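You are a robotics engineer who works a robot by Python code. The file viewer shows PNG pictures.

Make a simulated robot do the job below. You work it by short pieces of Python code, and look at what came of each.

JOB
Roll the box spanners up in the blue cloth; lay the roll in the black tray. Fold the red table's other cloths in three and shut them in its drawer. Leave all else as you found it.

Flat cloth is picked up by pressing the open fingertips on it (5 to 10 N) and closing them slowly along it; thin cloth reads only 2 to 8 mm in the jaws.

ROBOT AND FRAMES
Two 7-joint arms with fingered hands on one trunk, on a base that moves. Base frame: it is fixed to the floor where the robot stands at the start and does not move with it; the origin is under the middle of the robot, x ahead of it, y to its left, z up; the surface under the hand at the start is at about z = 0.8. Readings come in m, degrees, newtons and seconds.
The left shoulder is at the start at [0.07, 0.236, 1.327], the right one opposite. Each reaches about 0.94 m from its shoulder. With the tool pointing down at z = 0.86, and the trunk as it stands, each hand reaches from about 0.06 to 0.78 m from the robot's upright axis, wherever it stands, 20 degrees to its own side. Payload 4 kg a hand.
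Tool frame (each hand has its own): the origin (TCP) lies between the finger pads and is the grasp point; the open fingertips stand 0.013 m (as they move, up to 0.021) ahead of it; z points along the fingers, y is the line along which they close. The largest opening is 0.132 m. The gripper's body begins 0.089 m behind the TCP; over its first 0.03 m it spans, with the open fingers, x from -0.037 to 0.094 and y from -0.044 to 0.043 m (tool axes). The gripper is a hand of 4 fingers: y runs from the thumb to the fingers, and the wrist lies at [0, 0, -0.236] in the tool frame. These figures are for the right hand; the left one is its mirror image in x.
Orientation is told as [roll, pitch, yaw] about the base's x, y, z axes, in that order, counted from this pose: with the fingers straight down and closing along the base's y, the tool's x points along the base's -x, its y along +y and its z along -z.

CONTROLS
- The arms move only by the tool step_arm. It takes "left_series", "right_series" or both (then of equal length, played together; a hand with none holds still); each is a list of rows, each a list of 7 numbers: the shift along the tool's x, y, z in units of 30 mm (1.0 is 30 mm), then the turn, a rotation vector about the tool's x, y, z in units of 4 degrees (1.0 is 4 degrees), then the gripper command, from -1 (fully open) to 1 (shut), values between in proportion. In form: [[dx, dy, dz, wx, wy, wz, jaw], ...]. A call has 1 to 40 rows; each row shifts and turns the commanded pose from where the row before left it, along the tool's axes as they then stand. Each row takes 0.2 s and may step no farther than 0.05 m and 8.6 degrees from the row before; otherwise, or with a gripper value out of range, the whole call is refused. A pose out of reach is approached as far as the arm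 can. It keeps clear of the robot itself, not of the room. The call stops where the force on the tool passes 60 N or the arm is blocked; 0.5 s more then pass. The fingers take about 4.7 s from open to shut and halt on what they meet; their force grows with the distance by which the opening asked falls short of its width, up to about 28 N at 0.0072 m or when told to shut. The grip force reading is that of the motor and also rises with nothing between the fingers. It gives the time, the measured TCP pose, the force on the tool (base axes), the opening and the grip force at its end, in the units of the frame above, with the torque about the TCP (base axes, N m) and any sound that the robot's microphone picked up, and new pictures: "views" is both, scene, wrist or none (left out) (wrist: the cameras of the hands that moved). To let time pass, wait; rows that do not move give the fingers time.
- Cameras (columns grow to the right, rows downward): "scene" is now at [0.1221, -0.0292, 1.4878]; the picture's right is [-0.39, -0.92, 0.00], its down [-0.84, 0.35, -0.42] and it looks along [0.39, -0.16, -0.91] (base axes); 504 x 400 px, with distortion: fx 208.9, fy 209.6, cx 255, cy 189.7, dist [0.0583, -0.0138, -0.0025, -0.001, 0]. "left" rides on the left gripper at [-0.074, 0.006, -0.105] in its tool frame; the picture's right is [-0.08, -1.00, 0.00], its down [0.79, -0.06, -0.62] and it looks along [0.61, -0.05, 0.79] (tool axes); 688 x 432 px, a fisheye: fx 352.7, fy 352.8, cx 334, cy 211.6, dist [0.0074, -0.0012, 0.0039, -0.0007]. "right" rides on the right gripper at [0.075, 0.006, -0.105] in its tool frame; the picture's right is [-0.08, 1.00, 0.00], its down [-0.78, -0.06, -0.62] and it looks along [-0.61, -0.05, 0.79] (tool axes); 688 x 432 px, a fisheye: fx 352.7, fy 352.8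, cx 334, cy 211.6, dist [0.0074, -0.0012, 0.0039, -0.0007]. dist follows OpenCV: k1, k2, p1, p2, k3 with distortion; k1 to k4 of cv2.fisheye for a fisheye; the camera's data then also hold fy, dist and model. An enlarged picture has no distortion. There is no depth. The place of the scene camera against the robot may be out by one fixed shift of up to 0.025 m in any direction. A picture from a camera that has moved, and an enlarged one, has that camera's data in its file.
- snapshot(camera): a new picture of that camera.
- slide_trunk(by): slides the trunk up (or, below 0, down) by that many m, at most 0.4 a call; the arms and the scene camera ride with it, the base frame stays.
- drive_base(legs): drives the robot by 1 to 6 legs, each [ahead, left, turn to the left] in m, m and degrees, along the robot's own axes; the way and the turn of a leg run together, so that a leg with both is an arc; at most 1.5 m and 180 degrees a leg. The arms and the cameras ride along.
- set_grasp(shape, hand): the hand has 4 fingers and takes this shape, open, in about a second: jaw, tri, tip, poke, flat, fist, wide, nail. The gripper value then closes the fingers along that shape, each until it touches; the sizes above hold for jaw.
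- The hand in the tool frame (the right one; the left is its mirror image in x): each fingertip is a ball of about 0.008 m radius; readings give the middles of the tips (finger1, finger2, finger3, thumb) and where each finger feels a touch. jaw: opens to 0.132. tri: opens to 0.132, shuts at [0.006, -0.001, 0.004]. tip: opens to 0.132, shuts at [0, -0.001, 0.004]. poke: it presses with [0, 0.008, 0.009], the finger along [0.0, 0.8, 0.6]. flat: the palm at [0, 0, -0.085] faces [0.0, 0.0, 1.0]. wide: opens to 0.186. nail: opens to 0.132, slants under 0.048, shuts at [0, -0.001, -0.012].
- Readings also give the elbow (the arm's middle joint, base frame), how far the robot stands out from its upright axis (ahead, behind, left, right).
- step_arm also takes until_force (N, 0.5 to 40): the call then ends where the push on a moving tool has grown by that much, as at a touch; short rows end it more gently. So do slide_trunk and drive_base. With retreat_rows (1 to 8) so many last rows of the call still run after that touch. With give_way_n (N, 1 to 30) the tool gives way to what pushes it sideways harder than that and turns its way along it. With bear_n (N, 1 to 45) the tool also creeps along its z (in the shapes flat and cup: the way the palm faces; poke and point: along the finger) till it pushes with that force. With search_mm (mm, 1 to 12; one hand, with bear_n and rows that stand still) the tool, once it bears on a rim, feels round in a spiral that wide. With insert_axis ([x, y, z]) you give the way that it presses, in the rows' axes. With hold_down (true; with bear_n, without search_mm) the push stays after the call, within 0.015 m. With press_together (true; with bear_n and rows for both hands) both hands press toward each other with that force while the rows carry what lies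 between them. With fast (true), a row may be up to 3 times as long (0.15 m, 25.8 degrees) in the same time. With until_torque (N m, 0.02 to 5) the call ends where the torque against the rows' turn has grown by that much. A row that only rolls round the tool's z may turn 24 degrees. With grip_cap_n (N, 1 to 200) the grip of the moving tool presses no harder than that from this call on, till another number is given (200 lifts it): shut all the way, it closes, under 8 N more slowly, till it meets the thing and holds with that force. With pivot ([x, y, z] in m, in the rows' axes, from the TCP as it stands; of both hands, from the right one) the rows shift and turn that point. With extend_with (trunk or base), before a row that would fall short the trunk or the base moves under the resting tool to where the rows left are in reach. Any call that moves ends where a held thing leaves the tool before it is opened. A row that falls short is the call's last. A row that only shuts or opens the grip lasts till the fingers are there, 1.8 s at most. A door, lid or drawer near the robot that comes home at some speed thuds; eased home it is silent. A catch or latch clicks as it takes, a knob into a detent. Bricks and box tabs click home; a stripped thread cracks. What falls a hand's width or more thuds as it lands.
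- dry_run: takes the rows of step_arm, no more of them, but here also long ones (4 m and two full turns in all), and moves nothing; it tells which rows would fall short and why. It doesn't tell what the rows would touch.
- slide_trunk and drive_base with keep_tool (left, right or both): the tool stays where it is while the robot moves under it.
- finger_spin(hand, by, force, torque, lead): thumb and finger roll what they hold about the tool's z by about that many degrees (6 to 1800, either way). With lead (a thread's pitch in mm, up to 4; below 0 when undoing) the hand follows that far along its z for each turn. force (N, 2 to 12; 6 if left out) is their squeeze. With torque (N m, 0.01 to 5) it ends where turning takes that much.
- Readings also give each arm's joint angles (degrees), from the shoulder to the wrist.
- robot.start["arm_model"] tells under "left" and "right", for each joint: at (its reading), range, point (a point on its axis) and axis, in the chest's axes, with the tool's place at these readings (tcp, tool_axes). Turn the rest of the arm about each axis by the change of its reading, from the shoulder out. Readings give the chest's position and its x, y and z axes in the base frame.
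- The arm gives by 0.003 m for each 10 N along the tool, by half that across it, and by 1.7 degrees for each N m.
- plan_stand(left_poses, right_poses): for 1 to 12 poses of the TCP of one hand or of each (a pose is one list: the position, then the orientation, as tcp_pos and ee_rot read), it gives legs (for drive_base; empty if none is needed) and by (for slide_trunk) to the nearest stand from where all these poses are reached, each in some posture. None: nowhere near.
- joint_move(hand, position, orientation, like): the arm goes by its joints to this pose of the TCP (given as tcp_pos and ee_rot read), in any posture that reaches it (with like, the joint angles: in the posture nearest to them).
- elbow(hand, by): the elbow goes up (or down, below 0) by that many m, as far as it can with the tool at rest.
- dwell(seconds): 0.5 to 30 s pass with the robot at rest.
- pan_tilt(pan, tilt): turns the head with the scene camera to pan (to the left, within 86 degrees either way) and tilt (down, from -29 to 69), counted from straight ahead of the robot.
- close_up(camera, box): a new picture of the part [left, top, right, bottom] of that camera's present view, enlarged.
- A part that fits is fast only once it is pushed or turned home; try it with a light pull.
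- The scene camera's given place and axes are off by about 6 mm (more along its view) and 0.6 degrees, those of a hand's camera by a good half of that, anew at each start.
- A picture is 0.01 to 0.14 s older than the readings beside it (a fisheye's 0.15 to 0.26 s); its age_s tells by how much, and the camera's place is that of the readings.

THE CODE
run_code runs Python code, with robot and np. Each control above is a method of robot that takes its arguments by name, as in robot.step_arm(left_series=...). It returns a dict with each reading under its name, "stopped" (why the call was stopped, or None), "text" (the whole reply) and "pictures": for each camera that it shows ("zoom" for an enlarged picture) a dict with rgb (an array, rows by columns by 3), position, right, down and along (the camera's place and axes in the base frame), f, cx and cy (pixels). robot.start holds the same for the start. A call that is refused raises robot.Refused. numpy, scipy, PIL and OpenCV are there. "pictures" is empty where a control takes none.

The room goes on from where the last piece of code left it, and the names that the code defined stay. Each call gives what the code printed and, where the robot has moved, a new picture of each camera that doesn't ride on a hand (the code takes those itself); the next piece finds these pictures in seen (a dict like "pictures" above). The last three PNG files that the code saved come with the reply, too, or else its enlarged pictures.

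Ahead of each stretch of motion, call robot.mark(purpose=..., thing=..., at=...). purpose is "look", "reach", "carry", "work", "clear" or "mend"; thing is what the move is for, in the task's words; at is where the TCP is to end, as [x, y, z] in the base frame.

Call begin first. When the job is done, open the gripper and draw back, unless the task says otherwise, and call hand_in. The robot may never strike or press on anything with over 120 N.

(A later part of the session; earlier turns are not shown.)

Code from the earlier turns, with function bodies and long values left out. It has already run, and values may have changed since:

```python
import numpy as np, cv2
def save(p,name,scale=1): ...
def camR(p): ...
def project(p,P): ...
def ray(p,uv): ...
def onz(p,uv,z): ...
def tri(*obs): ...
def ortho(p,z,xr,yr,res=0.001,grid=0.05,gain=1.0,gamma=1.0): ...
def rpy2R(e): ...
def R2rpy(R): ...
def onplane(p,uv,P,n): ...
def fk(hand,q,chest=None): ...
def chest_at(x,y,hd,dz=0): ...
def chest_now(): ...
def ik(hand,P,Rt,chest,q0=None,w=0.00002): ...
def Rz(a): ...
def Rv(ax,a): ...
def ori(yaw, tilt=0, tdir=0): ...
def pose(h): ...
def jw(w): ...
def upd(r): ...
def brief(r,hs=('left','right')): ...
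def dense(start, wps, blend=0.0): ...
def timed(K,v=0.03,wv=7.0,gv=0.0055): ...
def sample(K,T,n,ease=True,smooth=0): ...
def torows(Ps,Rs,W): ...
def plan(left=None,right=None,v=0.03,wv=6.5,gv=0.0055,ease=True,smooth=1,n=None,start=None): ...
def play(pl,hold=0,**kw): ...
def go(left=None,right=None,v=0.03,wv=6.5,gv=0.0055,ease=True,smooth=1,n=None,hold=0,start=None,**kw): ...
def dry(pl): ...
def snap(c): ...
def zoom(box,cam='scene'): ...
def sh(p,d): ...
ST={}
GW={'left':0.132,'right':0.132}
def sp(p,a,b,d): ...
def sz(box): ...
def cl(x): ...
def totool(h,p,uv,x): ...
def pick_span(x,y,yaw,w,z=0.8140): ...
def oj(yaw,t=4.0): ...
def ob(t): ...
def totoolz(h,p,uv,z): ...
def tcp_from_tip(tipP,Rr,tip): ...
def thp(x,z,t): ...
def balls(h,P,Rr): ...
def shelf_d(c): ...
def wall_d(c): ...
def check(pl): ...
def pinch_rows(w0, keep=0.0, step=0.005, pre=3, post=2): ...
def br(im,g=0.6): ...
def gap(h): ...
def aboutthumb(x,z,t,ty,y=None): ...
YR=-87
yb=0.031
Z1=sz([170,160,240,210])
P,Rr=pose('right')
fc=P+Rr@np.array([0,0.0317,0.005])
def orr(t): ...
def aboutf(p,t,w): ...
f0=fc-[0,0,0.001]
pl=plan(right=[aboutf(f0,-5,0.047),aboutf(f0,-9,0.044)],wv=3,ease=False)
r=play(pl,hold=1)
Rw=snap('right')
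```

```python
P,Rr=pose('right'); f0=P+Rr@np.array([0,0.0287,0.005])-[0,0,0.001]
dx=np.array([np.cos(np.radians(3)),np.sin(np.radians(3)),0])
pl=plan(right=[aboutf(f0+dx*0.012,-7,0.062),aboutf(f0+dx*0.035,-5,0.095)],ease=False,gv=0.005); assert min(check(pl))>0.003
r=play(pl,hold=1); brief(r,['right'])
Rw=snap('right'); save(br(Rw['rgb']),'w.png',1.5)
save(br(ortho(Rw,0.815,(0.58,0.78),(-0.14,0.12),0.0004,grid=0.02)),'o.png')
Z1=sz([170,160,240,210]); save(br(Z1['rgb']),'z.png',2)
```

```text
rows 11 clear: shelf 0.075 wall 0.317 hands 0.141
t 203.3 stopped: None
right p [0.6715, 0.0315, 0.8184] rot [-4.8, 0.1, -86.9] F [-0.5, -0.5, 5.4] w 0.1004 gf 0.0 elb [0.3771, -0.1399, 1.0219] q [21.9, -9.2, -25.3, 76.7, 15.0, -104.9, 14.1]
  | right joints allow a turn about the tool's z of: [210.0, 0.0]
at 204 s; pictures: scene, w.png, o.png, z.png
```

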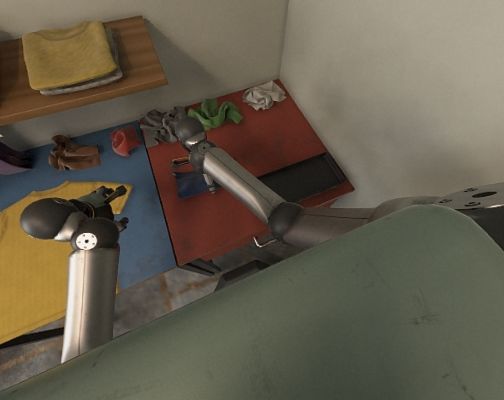

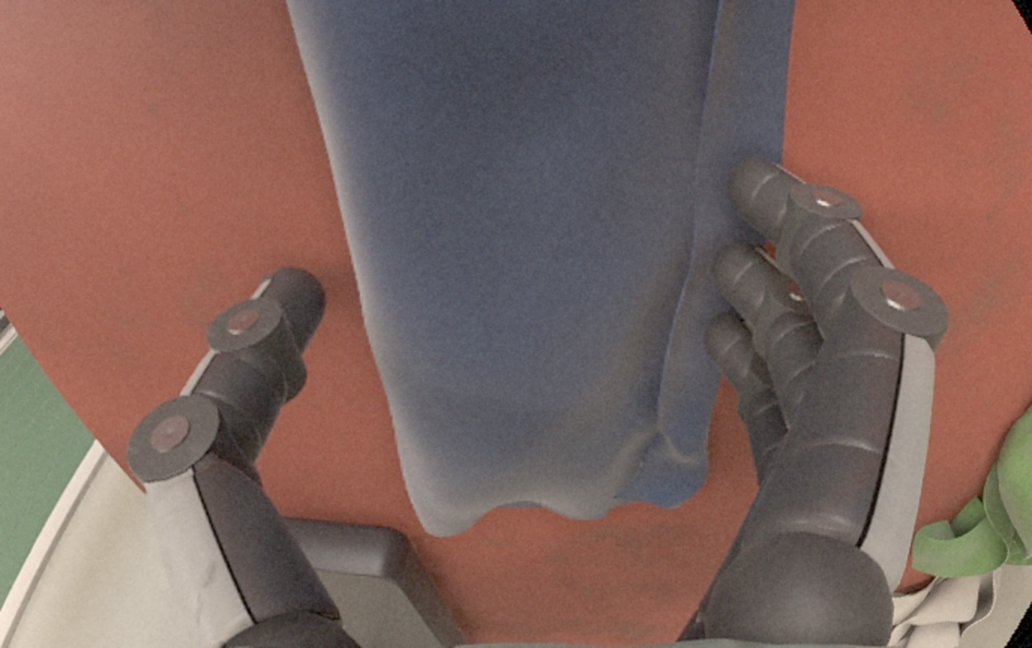

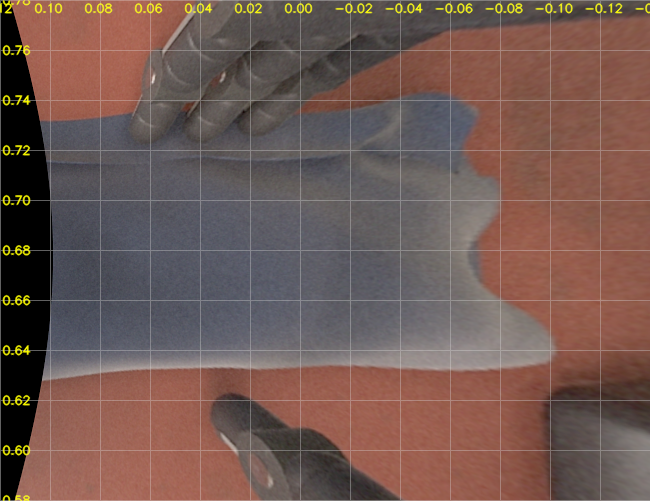

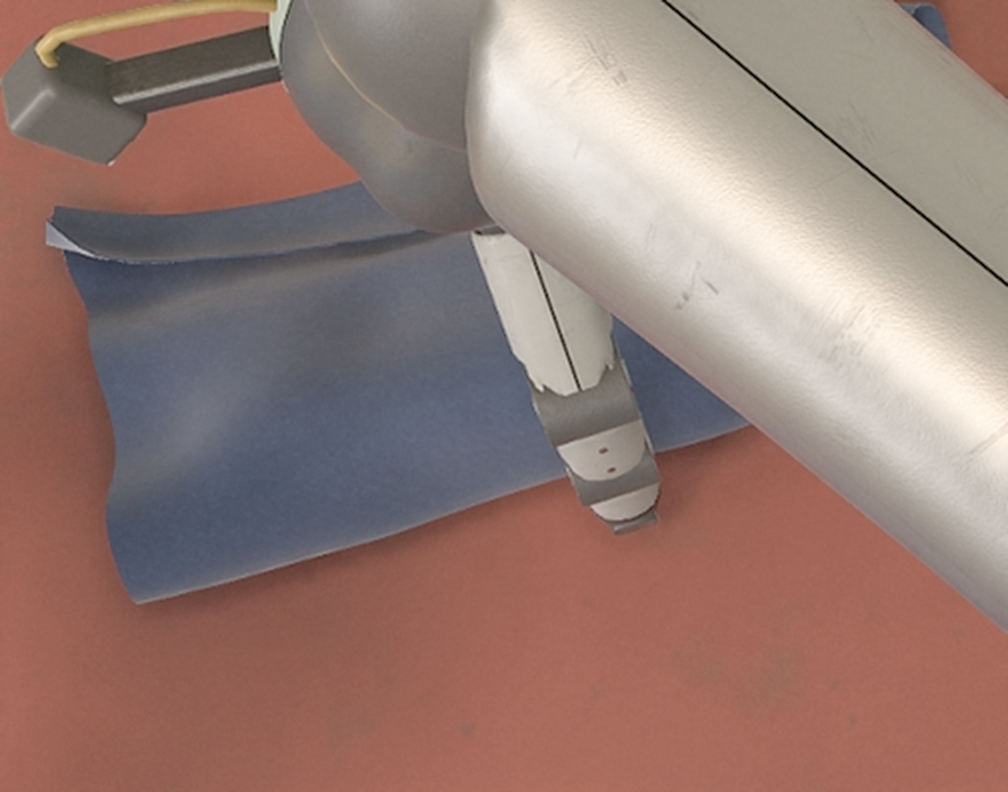

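```python
GW['right']=0.10
robot.mark(purpose='work',thing='roll',at=[0.656,yb,0.821])
r=go(right=[((0.671,yb,0.820),orr(-2),0.097),((0.668,yb,0.817),orr(0),0.08),((0.665,yb,0.814),orr(0),0.07)],ease=False)
r=go(right=[((0.657,yb,0.8135),orr(0),0.05)],ease=False,n=4,hold=1); brief(r,['right']); print(r['right_fingertips'])
Rw=snap('right'); A_=br(Rw['rgb'])
P,Rr=pose('right'); tc=P+Rr@np.array(ST['right_fingertips'][3]); print(tc)
def aboutt(p,t,w):
    R_=orr(t); return (tcp_from_tip(p,R_,[0,-(w/2+0.0095),0.003]),R_,w)
t0=np.array([tc[0],tc[1],0.8118])
pl=plan(right=[aboutt(t0,4,0.051),aboutt(t0,9,0.049),aboutt(t0,15,0.044)],wv=3,ease=False); assert min(check(pl))>0.003
r=play(pl,hold=1); brief(r,['right']); print(r['right_fingertips'])
Rw=snap('right'); save(np.hstack([A_,br(Rw['rgb'])]),'w.png',1.3)
```

```text
t 207.6 stopped: None
right p [0.6572, 0.0317, 0.8148] rot [-0.1, 0.1, -87.3] F [2.0, 0.1, 7.7] w 0.0432 gf 4.6 elb [0.354, -0.1571, 1.008] q [17.5, -6.3, -29.4, 83.7, 16.0, -102.3, 16.6]
  | right joints allow a turn about the tool's z of: [200.0, -40.0]
[[0.023, 0.0322, 0.0053], [0.0, 0.0321, 0.0053], [-0.0226, 0.0331, 0.0052], [-0.0004, -0.0261, 0.0038]]
[0.6311 0.0301 0.811 ]
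rows 6 clear: shelf 0.112 wall 0.353 hands 0.121
t 209.7 stopped: None
right p [0.6587, 0.0316, 0.8231] rot [14.8, 0.1, -87.0] F [-1.7, -0.7, 8.4] w 0.0421 gf 3.0 elb [0.3351, -0.208, 0.9951] q [13.7, 2.6, -40.4, 94.8, 18.9, -92.6, 23.6]
  | right joints allow a turn about the tool's z of: [200.0, -280.0]
[[0.023, 0.0284, 0.0047], [0.0002, 0.0285, 0.0052], [-0.0235, 0.0304, 0.006], [-0.0005, -0.0299, 0.0031]]
at 210 s; pictures: scene, w.png
```

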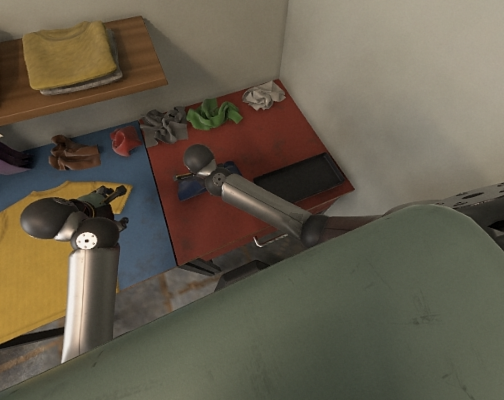

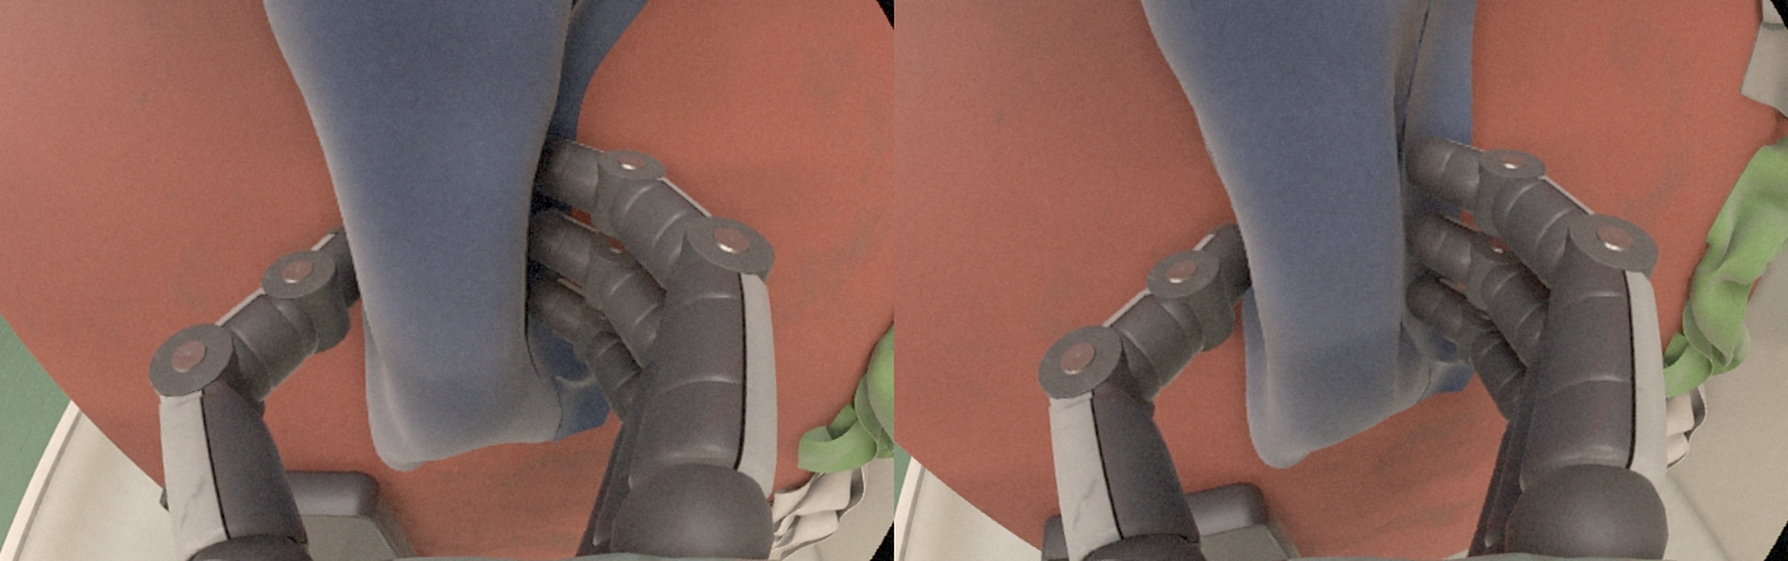

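```python
t0=np.array([0.629,0.030,0.8135])
pl=plan(right=[aboutt(t0,14,0.048),aboutt(t0-dx*0.002,7,0.056),aboutt(t0-dx*0.002+[0,0,0.001],-2,0.062)],wv=3.5,ease=False)
r=play(pl,hold=1); brief(r,['right'])
Rw=snap('right'); A_=br(Rw['rgb'])
P,Rr=pose('right'); f0=P+Rr@np.array(ST['right_fingertips'][1]); print(f0); f0[2]=0.8085
pl=plan(right=[aboutf(f0+dx*0.012,-3,0.074),aboutf(f0+dx*0.045,-3,0.108)],ease=False,gv=0.005); assert min(check(pl))>0.003
r=play(pl); brief(r,['right'])
Rw=snap('right'); save(np.hstack([A_,br(Rw['rgb'])]),'w.png',1.3)
save(br(ortho(Rw,0.815,(0.58,0.80),(-0.14,0.12),0.0004,grid=0.02)),'o.png')
Z1=sz([170,155,240,205]); save(br(Z1['rgb']),'z.png',2)
```

```text
t 212.3 stopped: None
right p [0.6683, 0.032, 0.8153] rot [-1.7, -0.2, -86.8] F [-1.8, -0.8, 9.1] w 0.0626 gf 0.0 elb [0.367, -0.1479, 1.015] q [19.9, -7.7, -27.5, 79.7, 15.1, -102.7, 15.5]
  | right joints allow a turn about the tool's z of: [210.0, -10.0]
[0.7059 0.0351 0.8093]
rows 10 clear: shelf 0.070 wall 0.312 hands 0.137
t 214.8 stopped: None
right p [0.6903, 0.0345, 0.8157] rot [-2.5, 0.1, -86.7] F [-2.1, -0.3, 6.7] w 0.1123 gf 0.0 elb [0.385, -0.1369, 1.0271] q [23.5, -9.6, -24.7, 73.9, 14.3, -101.6, 14.1]
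  | right joints allow a turn about the tool's z of: [150.0, 0.0]
at 216 s; pictures: scene, w.png, o.png, z.png
```

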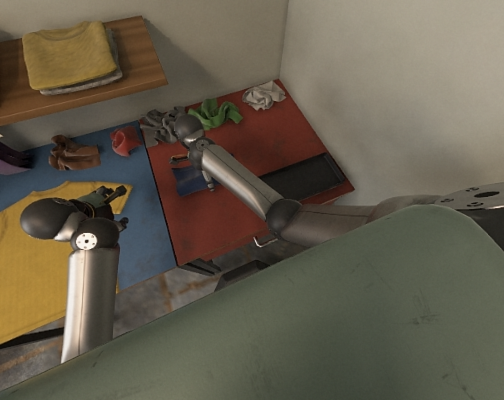

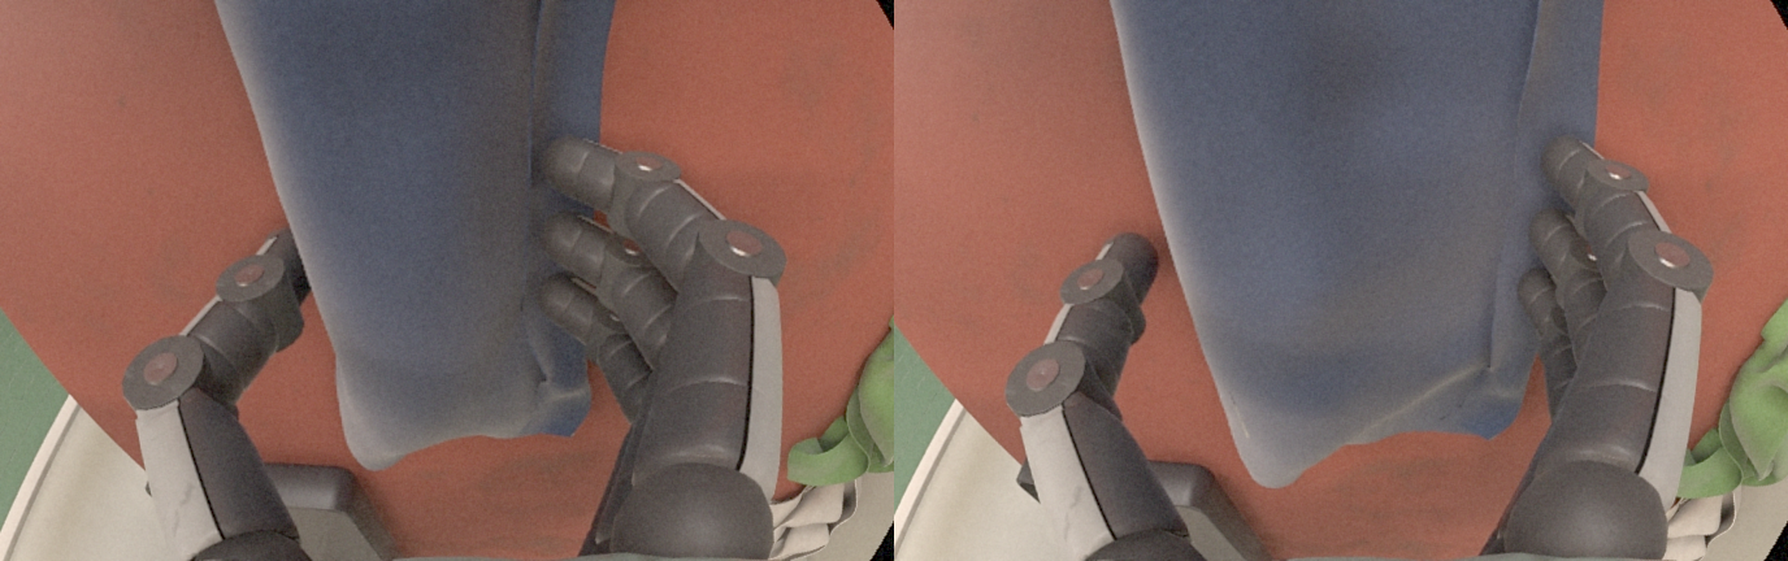

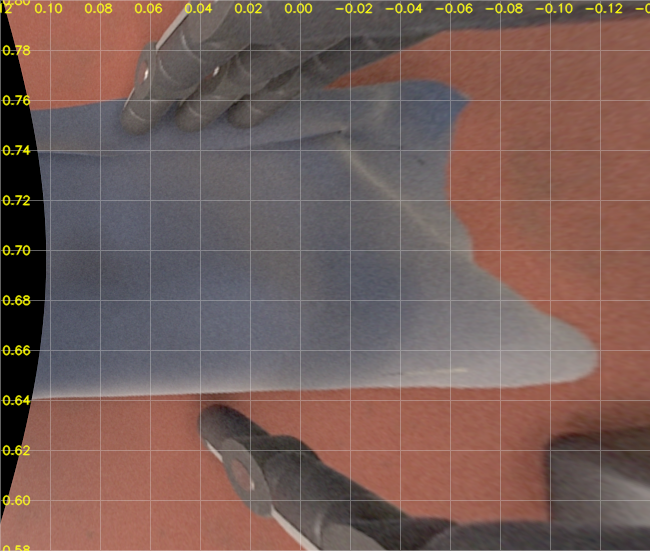

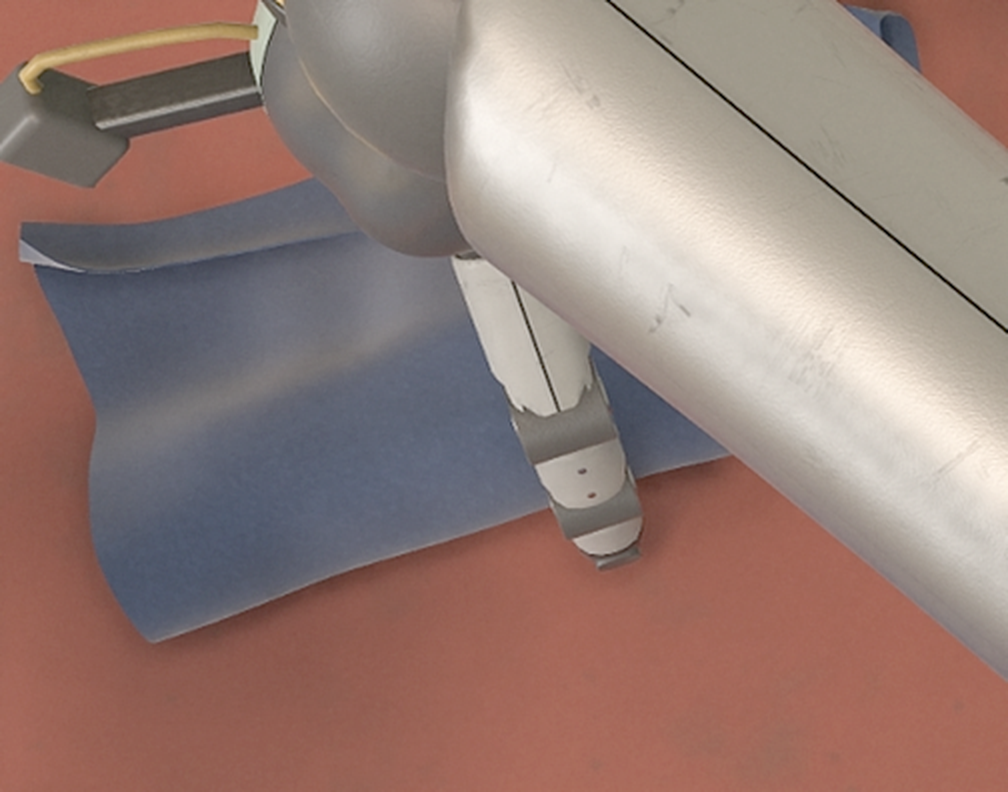

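```python
GW['right']=0.112
t0=np.array([0.630,0.030,0.8155])
pl=plan(right=[aboutt(t0+[0,0,0.002],0.5,0.108),aboutt(t0,0.5,0.075),aboutt(t0-[0,0,0.0045],0,0.058)],ease=False,gv=0.0055)
r=play(pl,hold=1); brief(r,['right'])
Rw=snap('right'); A_=br(Rw['rgb'])
r=upd(robot.step_arm(right_series=[[0,0,0,0,0,0,jw(0.02)]],grip_cap_n=20)); GW['right']=0.02; brief(r,['right']); print(r['right_fingertips'])
Rw=snap('right'); save(np.hstack([A_,br(Rw['rgb'])]),'w.png',1.3)
Z1=sz([170,155,240,205]); save(br(Z1['rgb']),'z.png',2)
```

```text
t 218.8 stopped: None
right p [0.6697, 0.0317, 0.8148] rot [-0.2, 0.2, -87.2] F [2.1, 0.2, 5.9] w 0.0587 gf 0.1 elb [0.3628, -0.1522, 1.013] q [19.1, -7.2, -27.9, 81.1, 15.3, -101.6, 15.9]
  | right joints allow a turn about the tool's z of: [210.0, -20.0]
t 220.5 stopped: None
right p [0.6685, 0.0317, 0.8149] rot [-0.5, 0.0, -87.2] F [-0.5, 0.2, 7.7] w 0.0389 gf 16.4 elb [0.3628, -0.1522, 1.013] q [19.2, -7.2, -28.0, 80.9, 15.3, -101.9, 16.0]
  | left_mean force: [-1.3, -0.54, -0.56]
  | right_mean force: [1.13, 0.01, 6.95]
  | right_touch: [-, [-0.0004, 0.0195, 0.0032], -, [-0.0002, -0.0239, 0.0049]]
  | right joints allow a turn about the tool's z of: [210.0, -20.0]
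[[0.024, 0.0285, 0.0044], [-0.0003, 0.0271, 0.005], [-0.0228, 0.0283, 0.0053], [0.0004, -0.0314, 0.0044]]
at 220 s; pictures: scene, w.png, z.png
```

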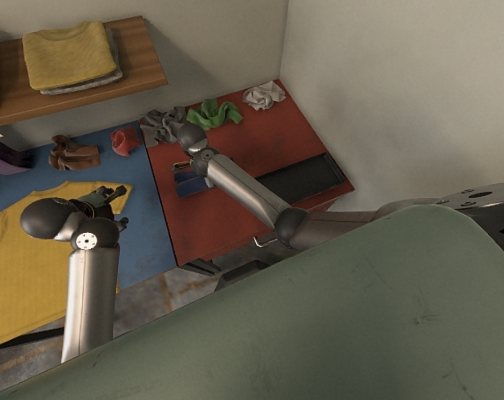

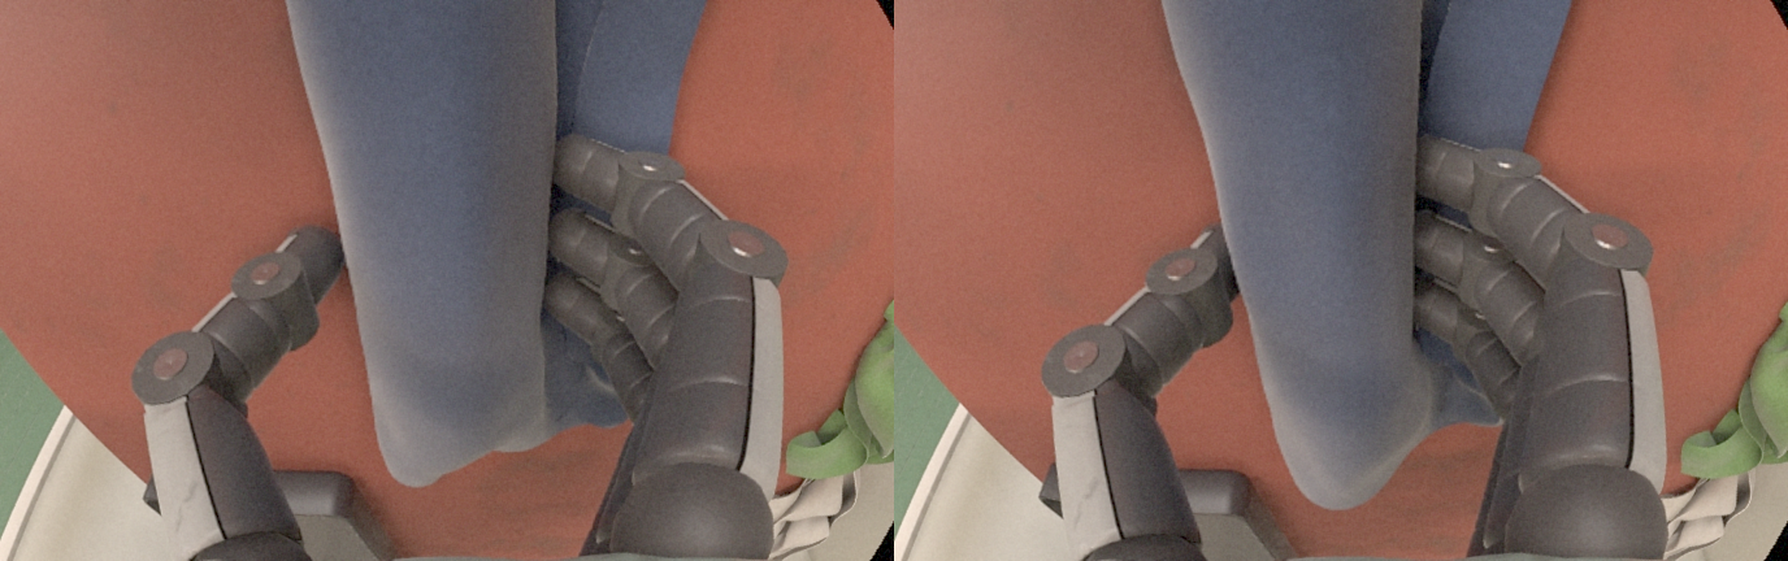

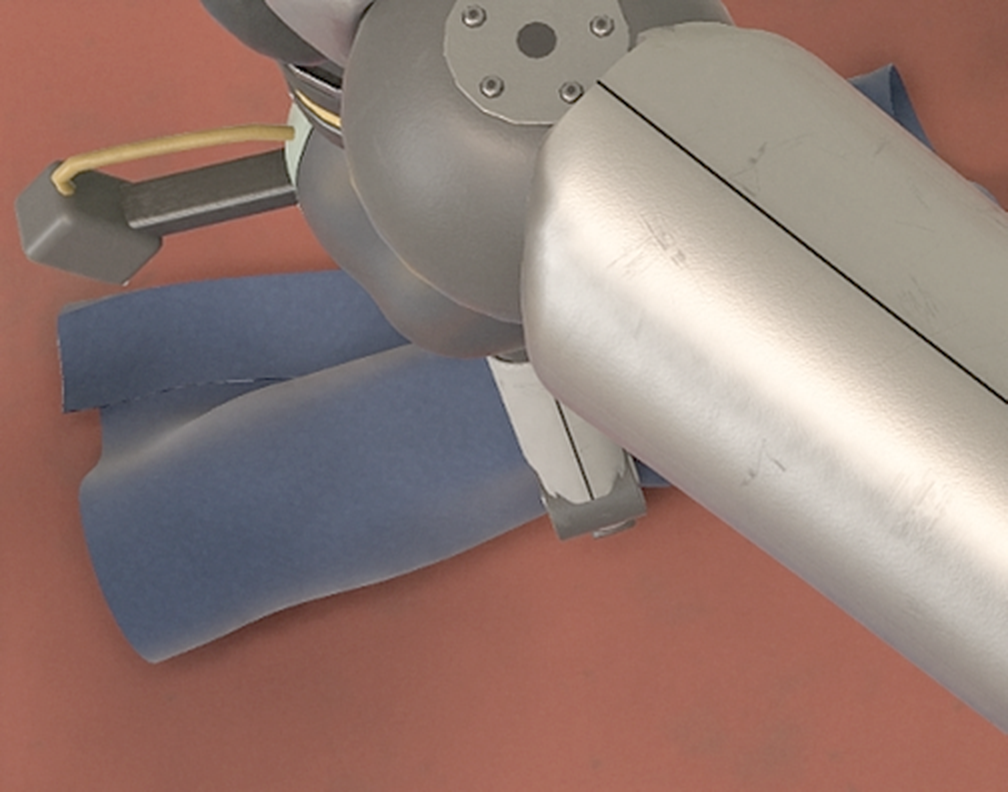

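```python
P,Rr=pose('right'); f0=P+Rr@np.array(ST['right_fingertips'][1]); print(f0); f0[2]=0.8095
GW['right']=0.039
pl=plan(right=[aboutf(f0+dx*0.006,-2,0.049),aboutf(f0+dx*0.04,-2.5,0.085),aboutf(f0+dx*0.084,-2,0.128)],ease=False,gv=0.0053); assert min(check(pl))>0.003
r=play(pl); brief(r,['right'])
Rw=snap('right'); save(br(Rw['rgb']),'w.png',1.5)
save(br(ortho(Rw,0.805,(0.58,0.82),(-0.14,0.12),0.0004,grid=0.02)),'o.png')
Z1=sz([165,145,240,205]); save(br(Z1['rgb']),'z.png',2)
```

```text
[0.6955 0.0327 0.8097]
rows 17 clear: shelf 0.058 wall 0.298 hands 0.137
t 224.4 stopped: None
right p [0.7081, 0.0336, 0.8143] rot [-2.0, -0.1, -87.0] F [-1.1, -0.3, 3.2] w 0.1289 gf 0.1 elb [0.397, -0.1322, 1.035] q [25.9, -10.3, -23.4, 70.1, 13.8, -99.7, 13.8]
  | right joints allow a turn about the tool's z of: [100.0, -50.0]
at 225 s; pictures: scene, w.png, o.png, z.png
```

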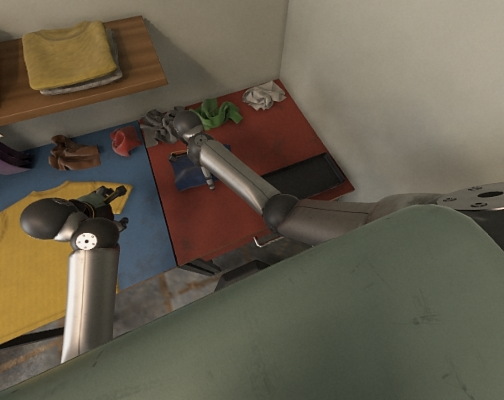

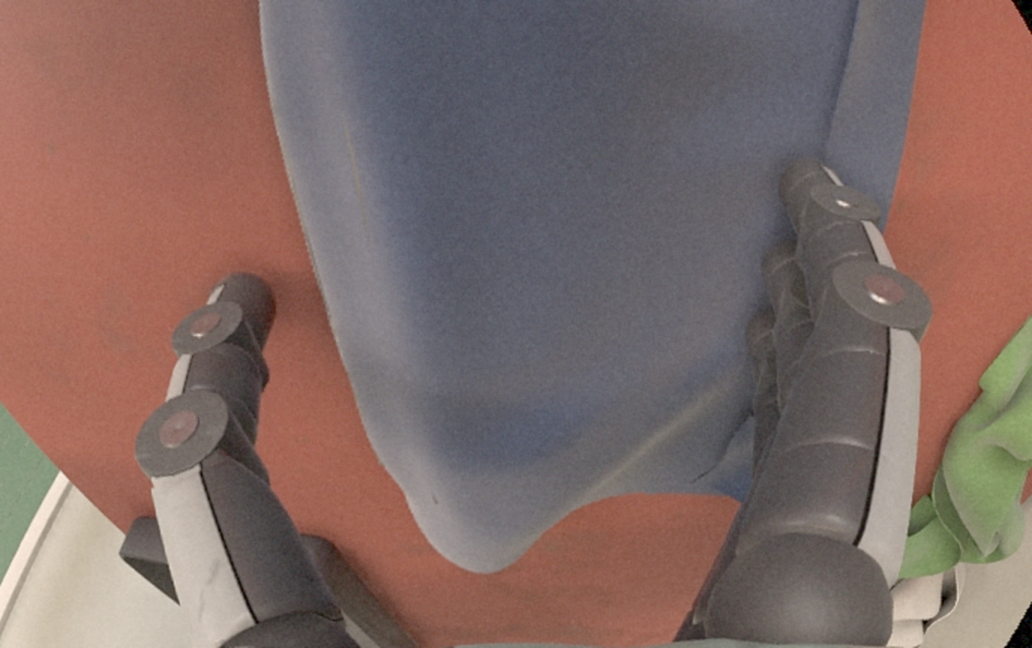

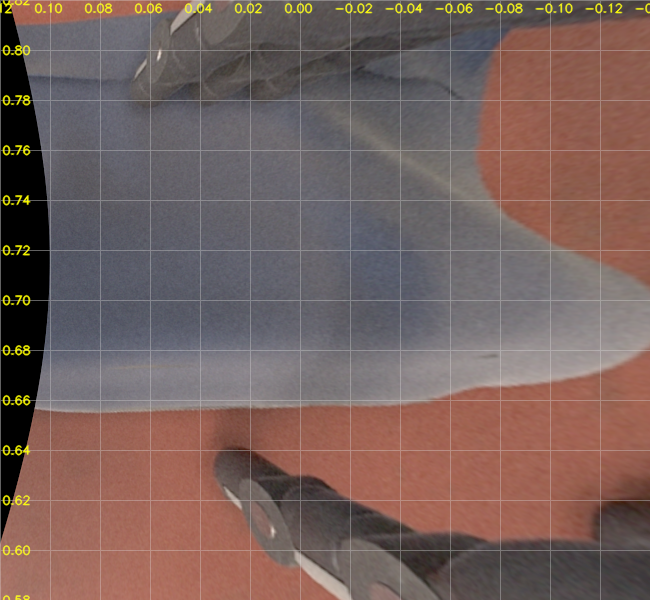

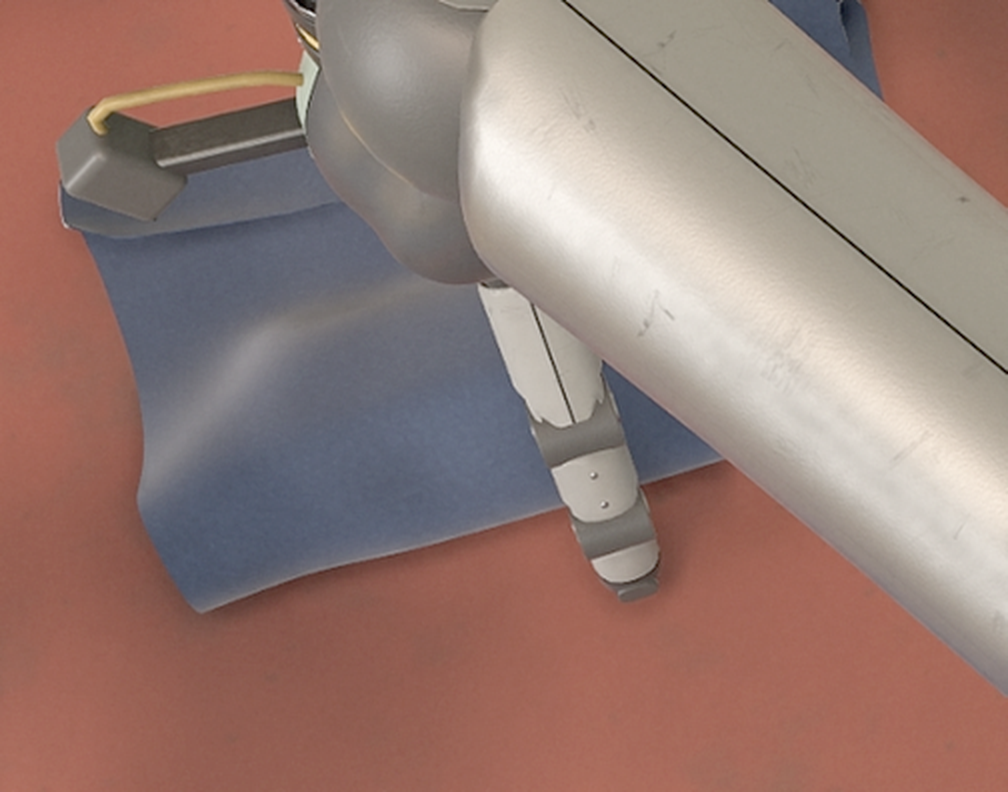

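```python
GW['right']=0.129
def cyl(x): return yb+(x-0.66)*0.052
def fp(x,z,t,w): return aboutf(np.array([x,cyl(x),z]),t,w)
robot.mark(purpose='reach',thing='roll',at=[0.679,yb,0.823])
pl=plan(right=[fp(0.775,0.826,-3,0.122),fp(0.735,0.84,-6,0.078),fp(0.717,0.83,-9,0.058),fp(0.714,0.811,-12,0.056)]); assert min(check(pl))>0.003
r=play(pl); brief(r,['right'])
Rw=snap('right'); A_=br(Rw['rgb'])
robot.mark(purpose='work',thing='roll',at=[0.63,yb,0.83])
r=go(right=[fp(0.707,0.8105,-13,0.04)],n=3,ease=False,hold=2,grip_cap_n=12); brief(r,['right']); print(r['right_fingertips'])
Rw=snap('right'); save(np.hstack([A_,br(Rw['rgb'])]),'w.png',1.3)
Z1=sz([165,145,240,205]); save(br(Z1['rgb']),'z.png',2)
```

```text
rows 16 clear: shelf 0.047 wall 0.286 hands 0.141
t 229.4 stopped: None
right p [0.6833, 0.0327, 0.8265] rot [-11.5, 0.2, -87.0] F [3.2, -1.3, 9.4] w 0.0544 gf 0.1 elb [0.4099, -0.1229, 1.0461] q [28.7, -11.6, -23.4, 66.5, 23.2, -108.6, 5.2]
  | right joints allow a turn about the tool's z of: [220.0, 0.0]
t 230.8 stopped: None
right p [0.6835, 0.0323, 0.8243] rot [-12.8, 0.2, -86.8] F [3.9, -0.8, 14.8] w 0.0436 gf 11.7 elb [0.4139, -0.1199, 1.0491] q [29.7, -12.2, -22.5, 64.2, 22.8, -108.7, 4.8]
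  | left_mean force: [-1.24, -0.77, -0.52]
  | right_mean force: [4.84, -0.86, 14.2]
  | right joints allow a turn about the tool's z of: [130.0, 0.0]
[[0.0232, 0.0308, 0.0051], [-0.0002, 0.0302, 0.0047], [-0.0234, 0.0297, 0.005], [0.0002, -0.0296, 0.0026]]
at 232 s; pictures: scene, w.png, z.png
```

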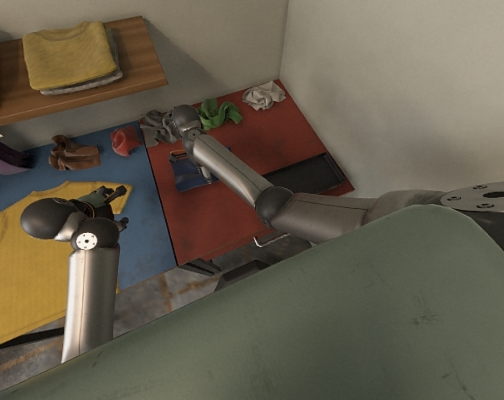

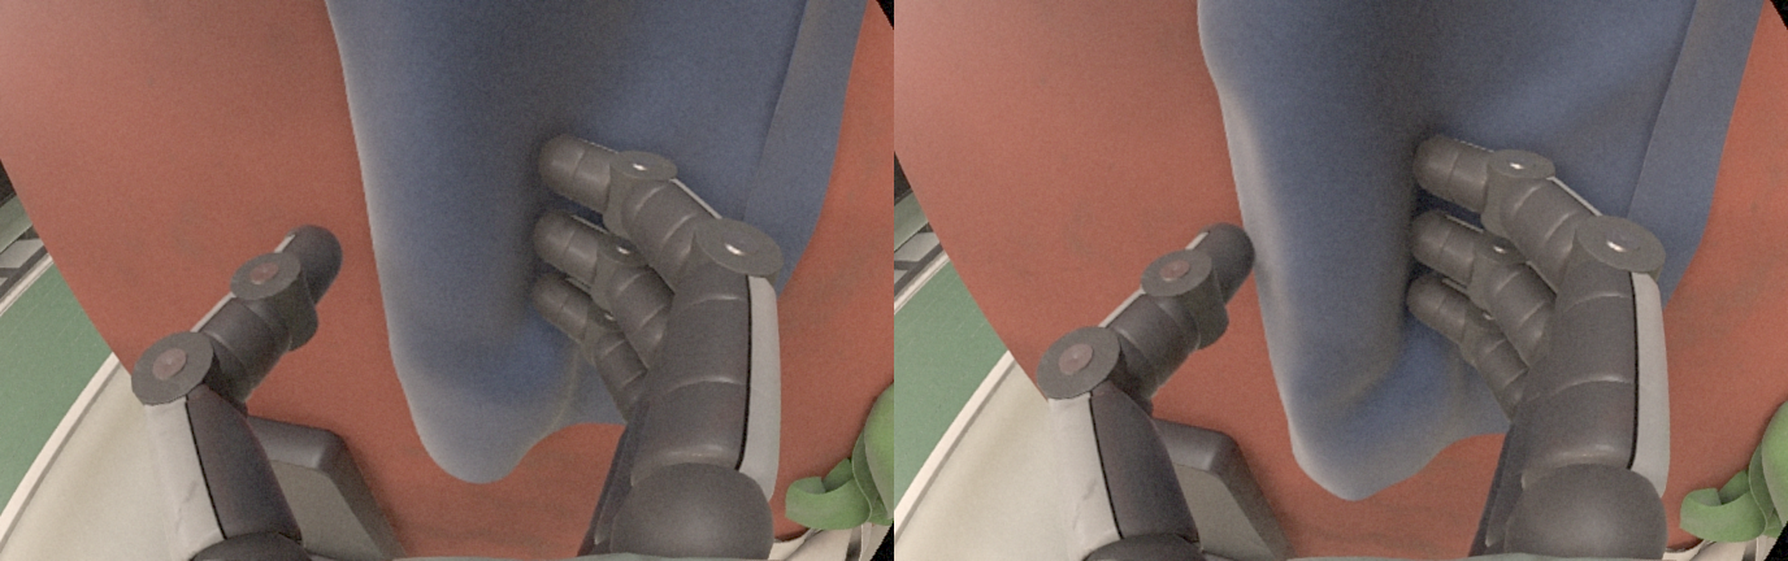

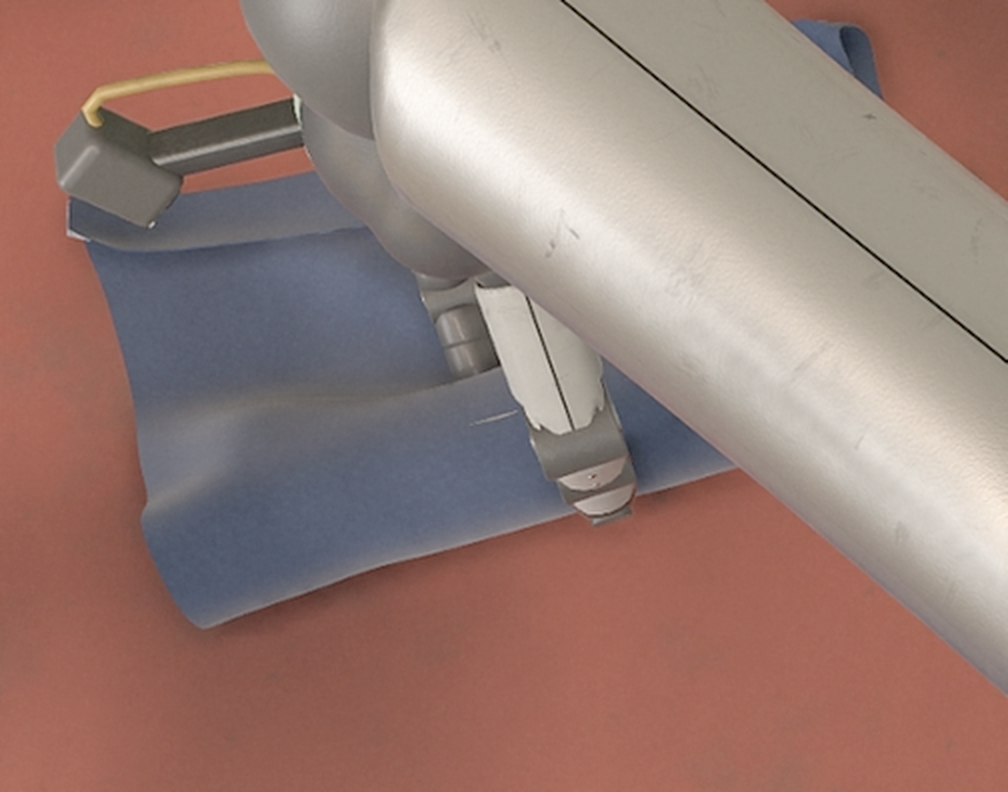

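```python
def stroke(xc,a0,a1,t0,w=0.04,R=0.020,rs=0.027,rt=0.0235,zc=0.8165):
    wps=[]
    for a in np.linspace(a0,a1,13)[1:]:
        ar=np.radians(a); x=xc-R*np.radians(a-a0)+rs*np.cos(ar); z=zc+rt*np.sin(ar)
        t=min(t0+(a-a0),np.degrees(np.arcsin(np.clip((z-0.8135)/(w+0.018),-1,1)))+2.5,26)
        wps.append(fp(x,z,t,w))
    return wps
st=fp(0.707,0.8105,-13,0.04)
wps=stroke(0.680,-10,100,-13)
pl=plan(right=wps,v=0.007,wv=4,start={'right':st}); assert min(check(pl))>0.003
r=play(pl,grip_cap_n=14); brief(r,['right']); print(r['right_fingertips'])
Rw=snap('right'); save(br(Rw['rgb']),'w.png',1.5)
save(br(ortho(Rw,0.805,(0.56,0.82),(-0.14,0.12),0.0004,grid=0.02)),'o.png')
Z1=sz([165,150,265,225]); save(br(Z1['rgb']),'z.png',2)
```

```text
rows 18 clear: shelf 0.045 wall 0.281 hands 0.114
t 236.0 stopped: stopped in row 10 (right hand): the held thing left the tool; the commanded pose is now the measured one
right p [0.6573, 0.0293, 0.8226] rot [18.1, -0.2, -87.2] F [0.9, 0.2, 2.1] w 0.0389 gf 0.0 elb [0.3379, -0.2208, 0.9958] q [14.3, 5.2, -46.3, 96.0, 30.7, -90.3, 18.1]
  | right_touch: [-, -, -, [0.0015, -0.0317, 0.0137]]
  | right joints allow a turn about the tool's z of: [200.0, -280.0]
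  | stopped in row 10 (right hand): the held thing left the tool; the commanded pose is now the measured one
[[0.023, 0.0277, 0.005], [-0.0001, 0.0278, 0.0057], [-0.0234, 0.0281, 0.0055], [-0.0005, -0.0288, 0.0031]]
at 237 s; pictures: scene, w.png, o.png, z.png
```

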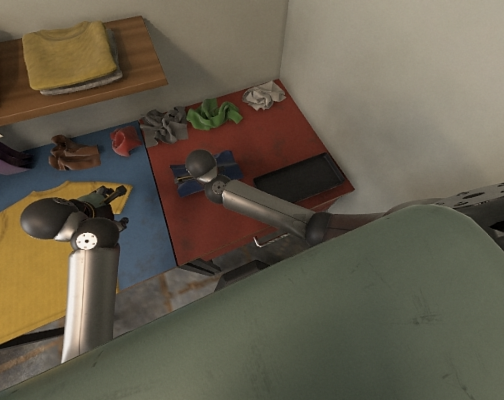

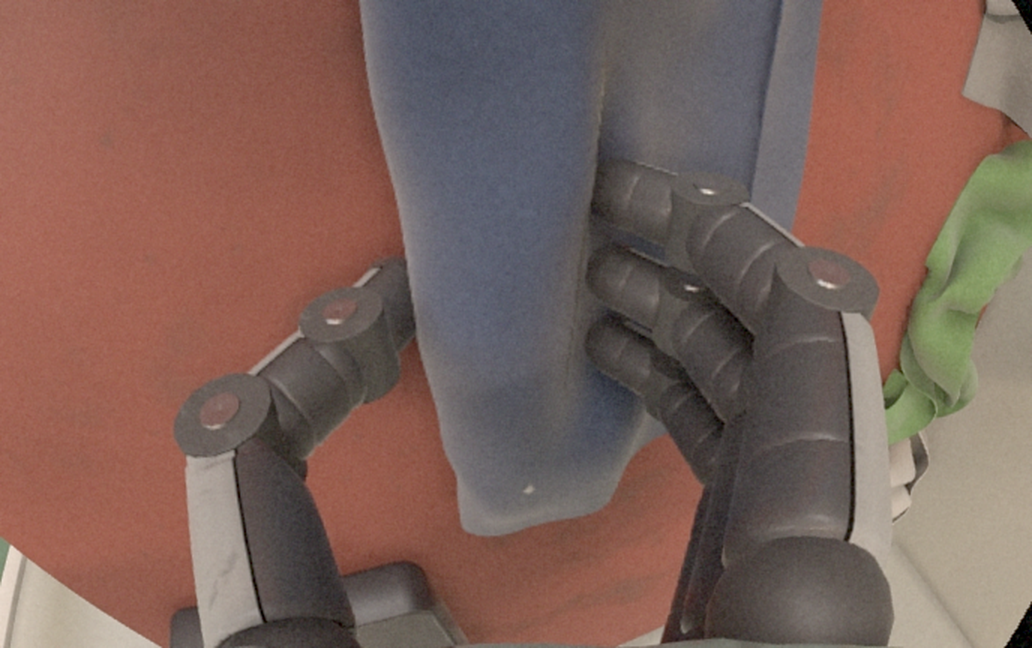

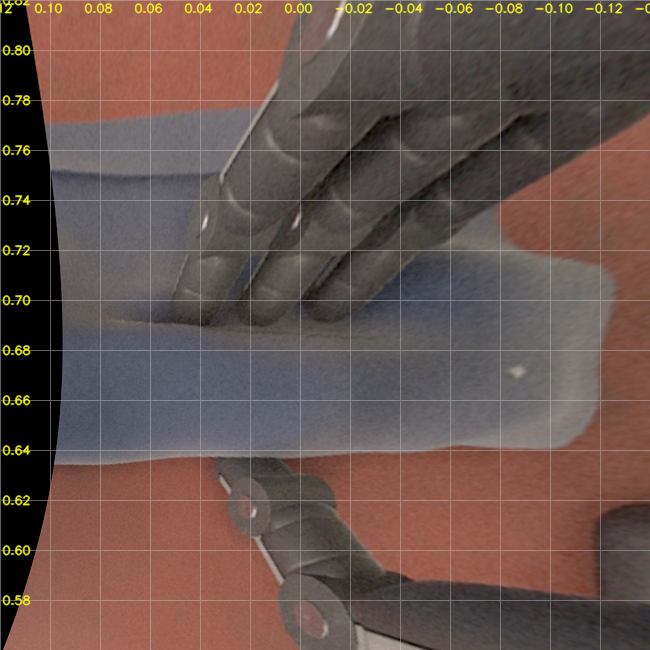

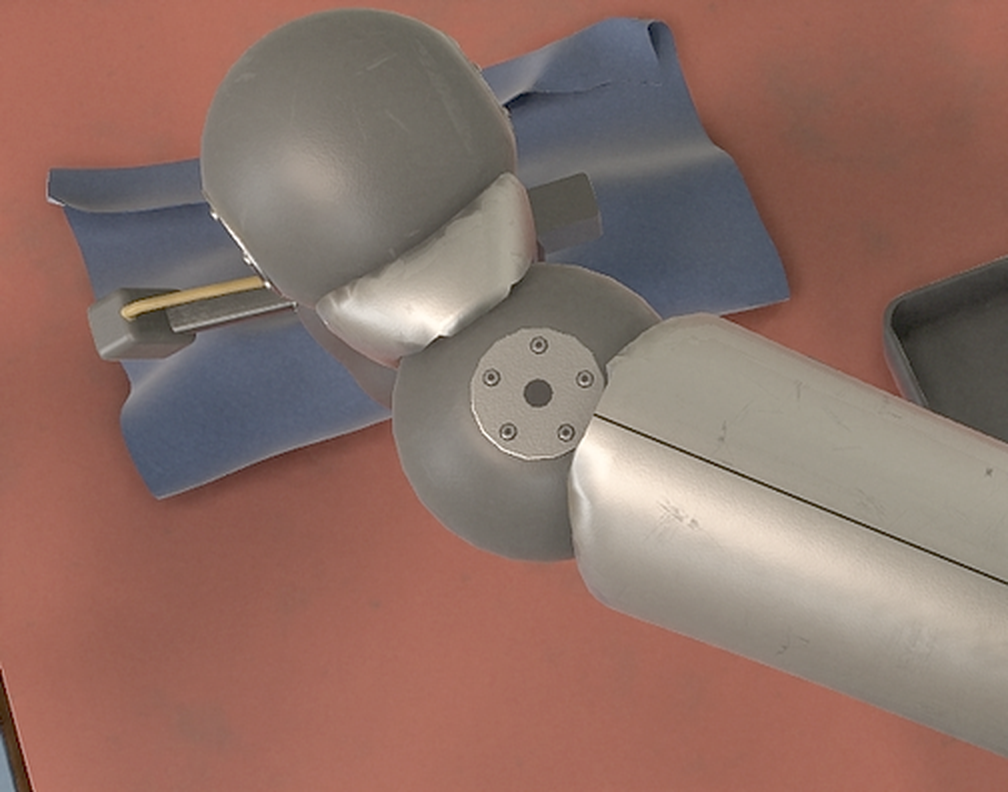

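```python
GW['right']=0.039
robot.mark(purpose='clear',thing='roll',at=[0.67,0.0,0.87])
r=go(right=[((0.656,0.029,0.835),orr(18),0.05),((0.665,0.01,0.868),orr(8),0.07),((0.672,-0.03,0.875),orr(3),0.08)],grip_cap_n=200); brief(r,['right'])
Rw=snap('right'); save(br(Rw['rgb']),'w.png',1.5)
save(br(ortho(Rw,0.815,(0.56,0.82),(-0.16,0.10),0.0004,grid=0.02)),'o.png')
Z1=sz([168,158,238,208]); save(br(Z1['rgb']),'z.png',2)
```

```text
t 239.5 stopped: None
right p [0.6723, -0.0299, 0.875] rot [3.2, 0.1, -87.1] F [0.0, -0.1, 0.5] w 0.0785 gf 0.3 elb [0.366, -0.204, 1.0072] q [18.7, 1.7, -30.1, 96.1, 26.4, -110.8, 6.1]
  | right joints allow a turn about the tool's z of: [180.0, -120.0]
at 241 s; pictures: scene, w.png, o.png, z.png
```

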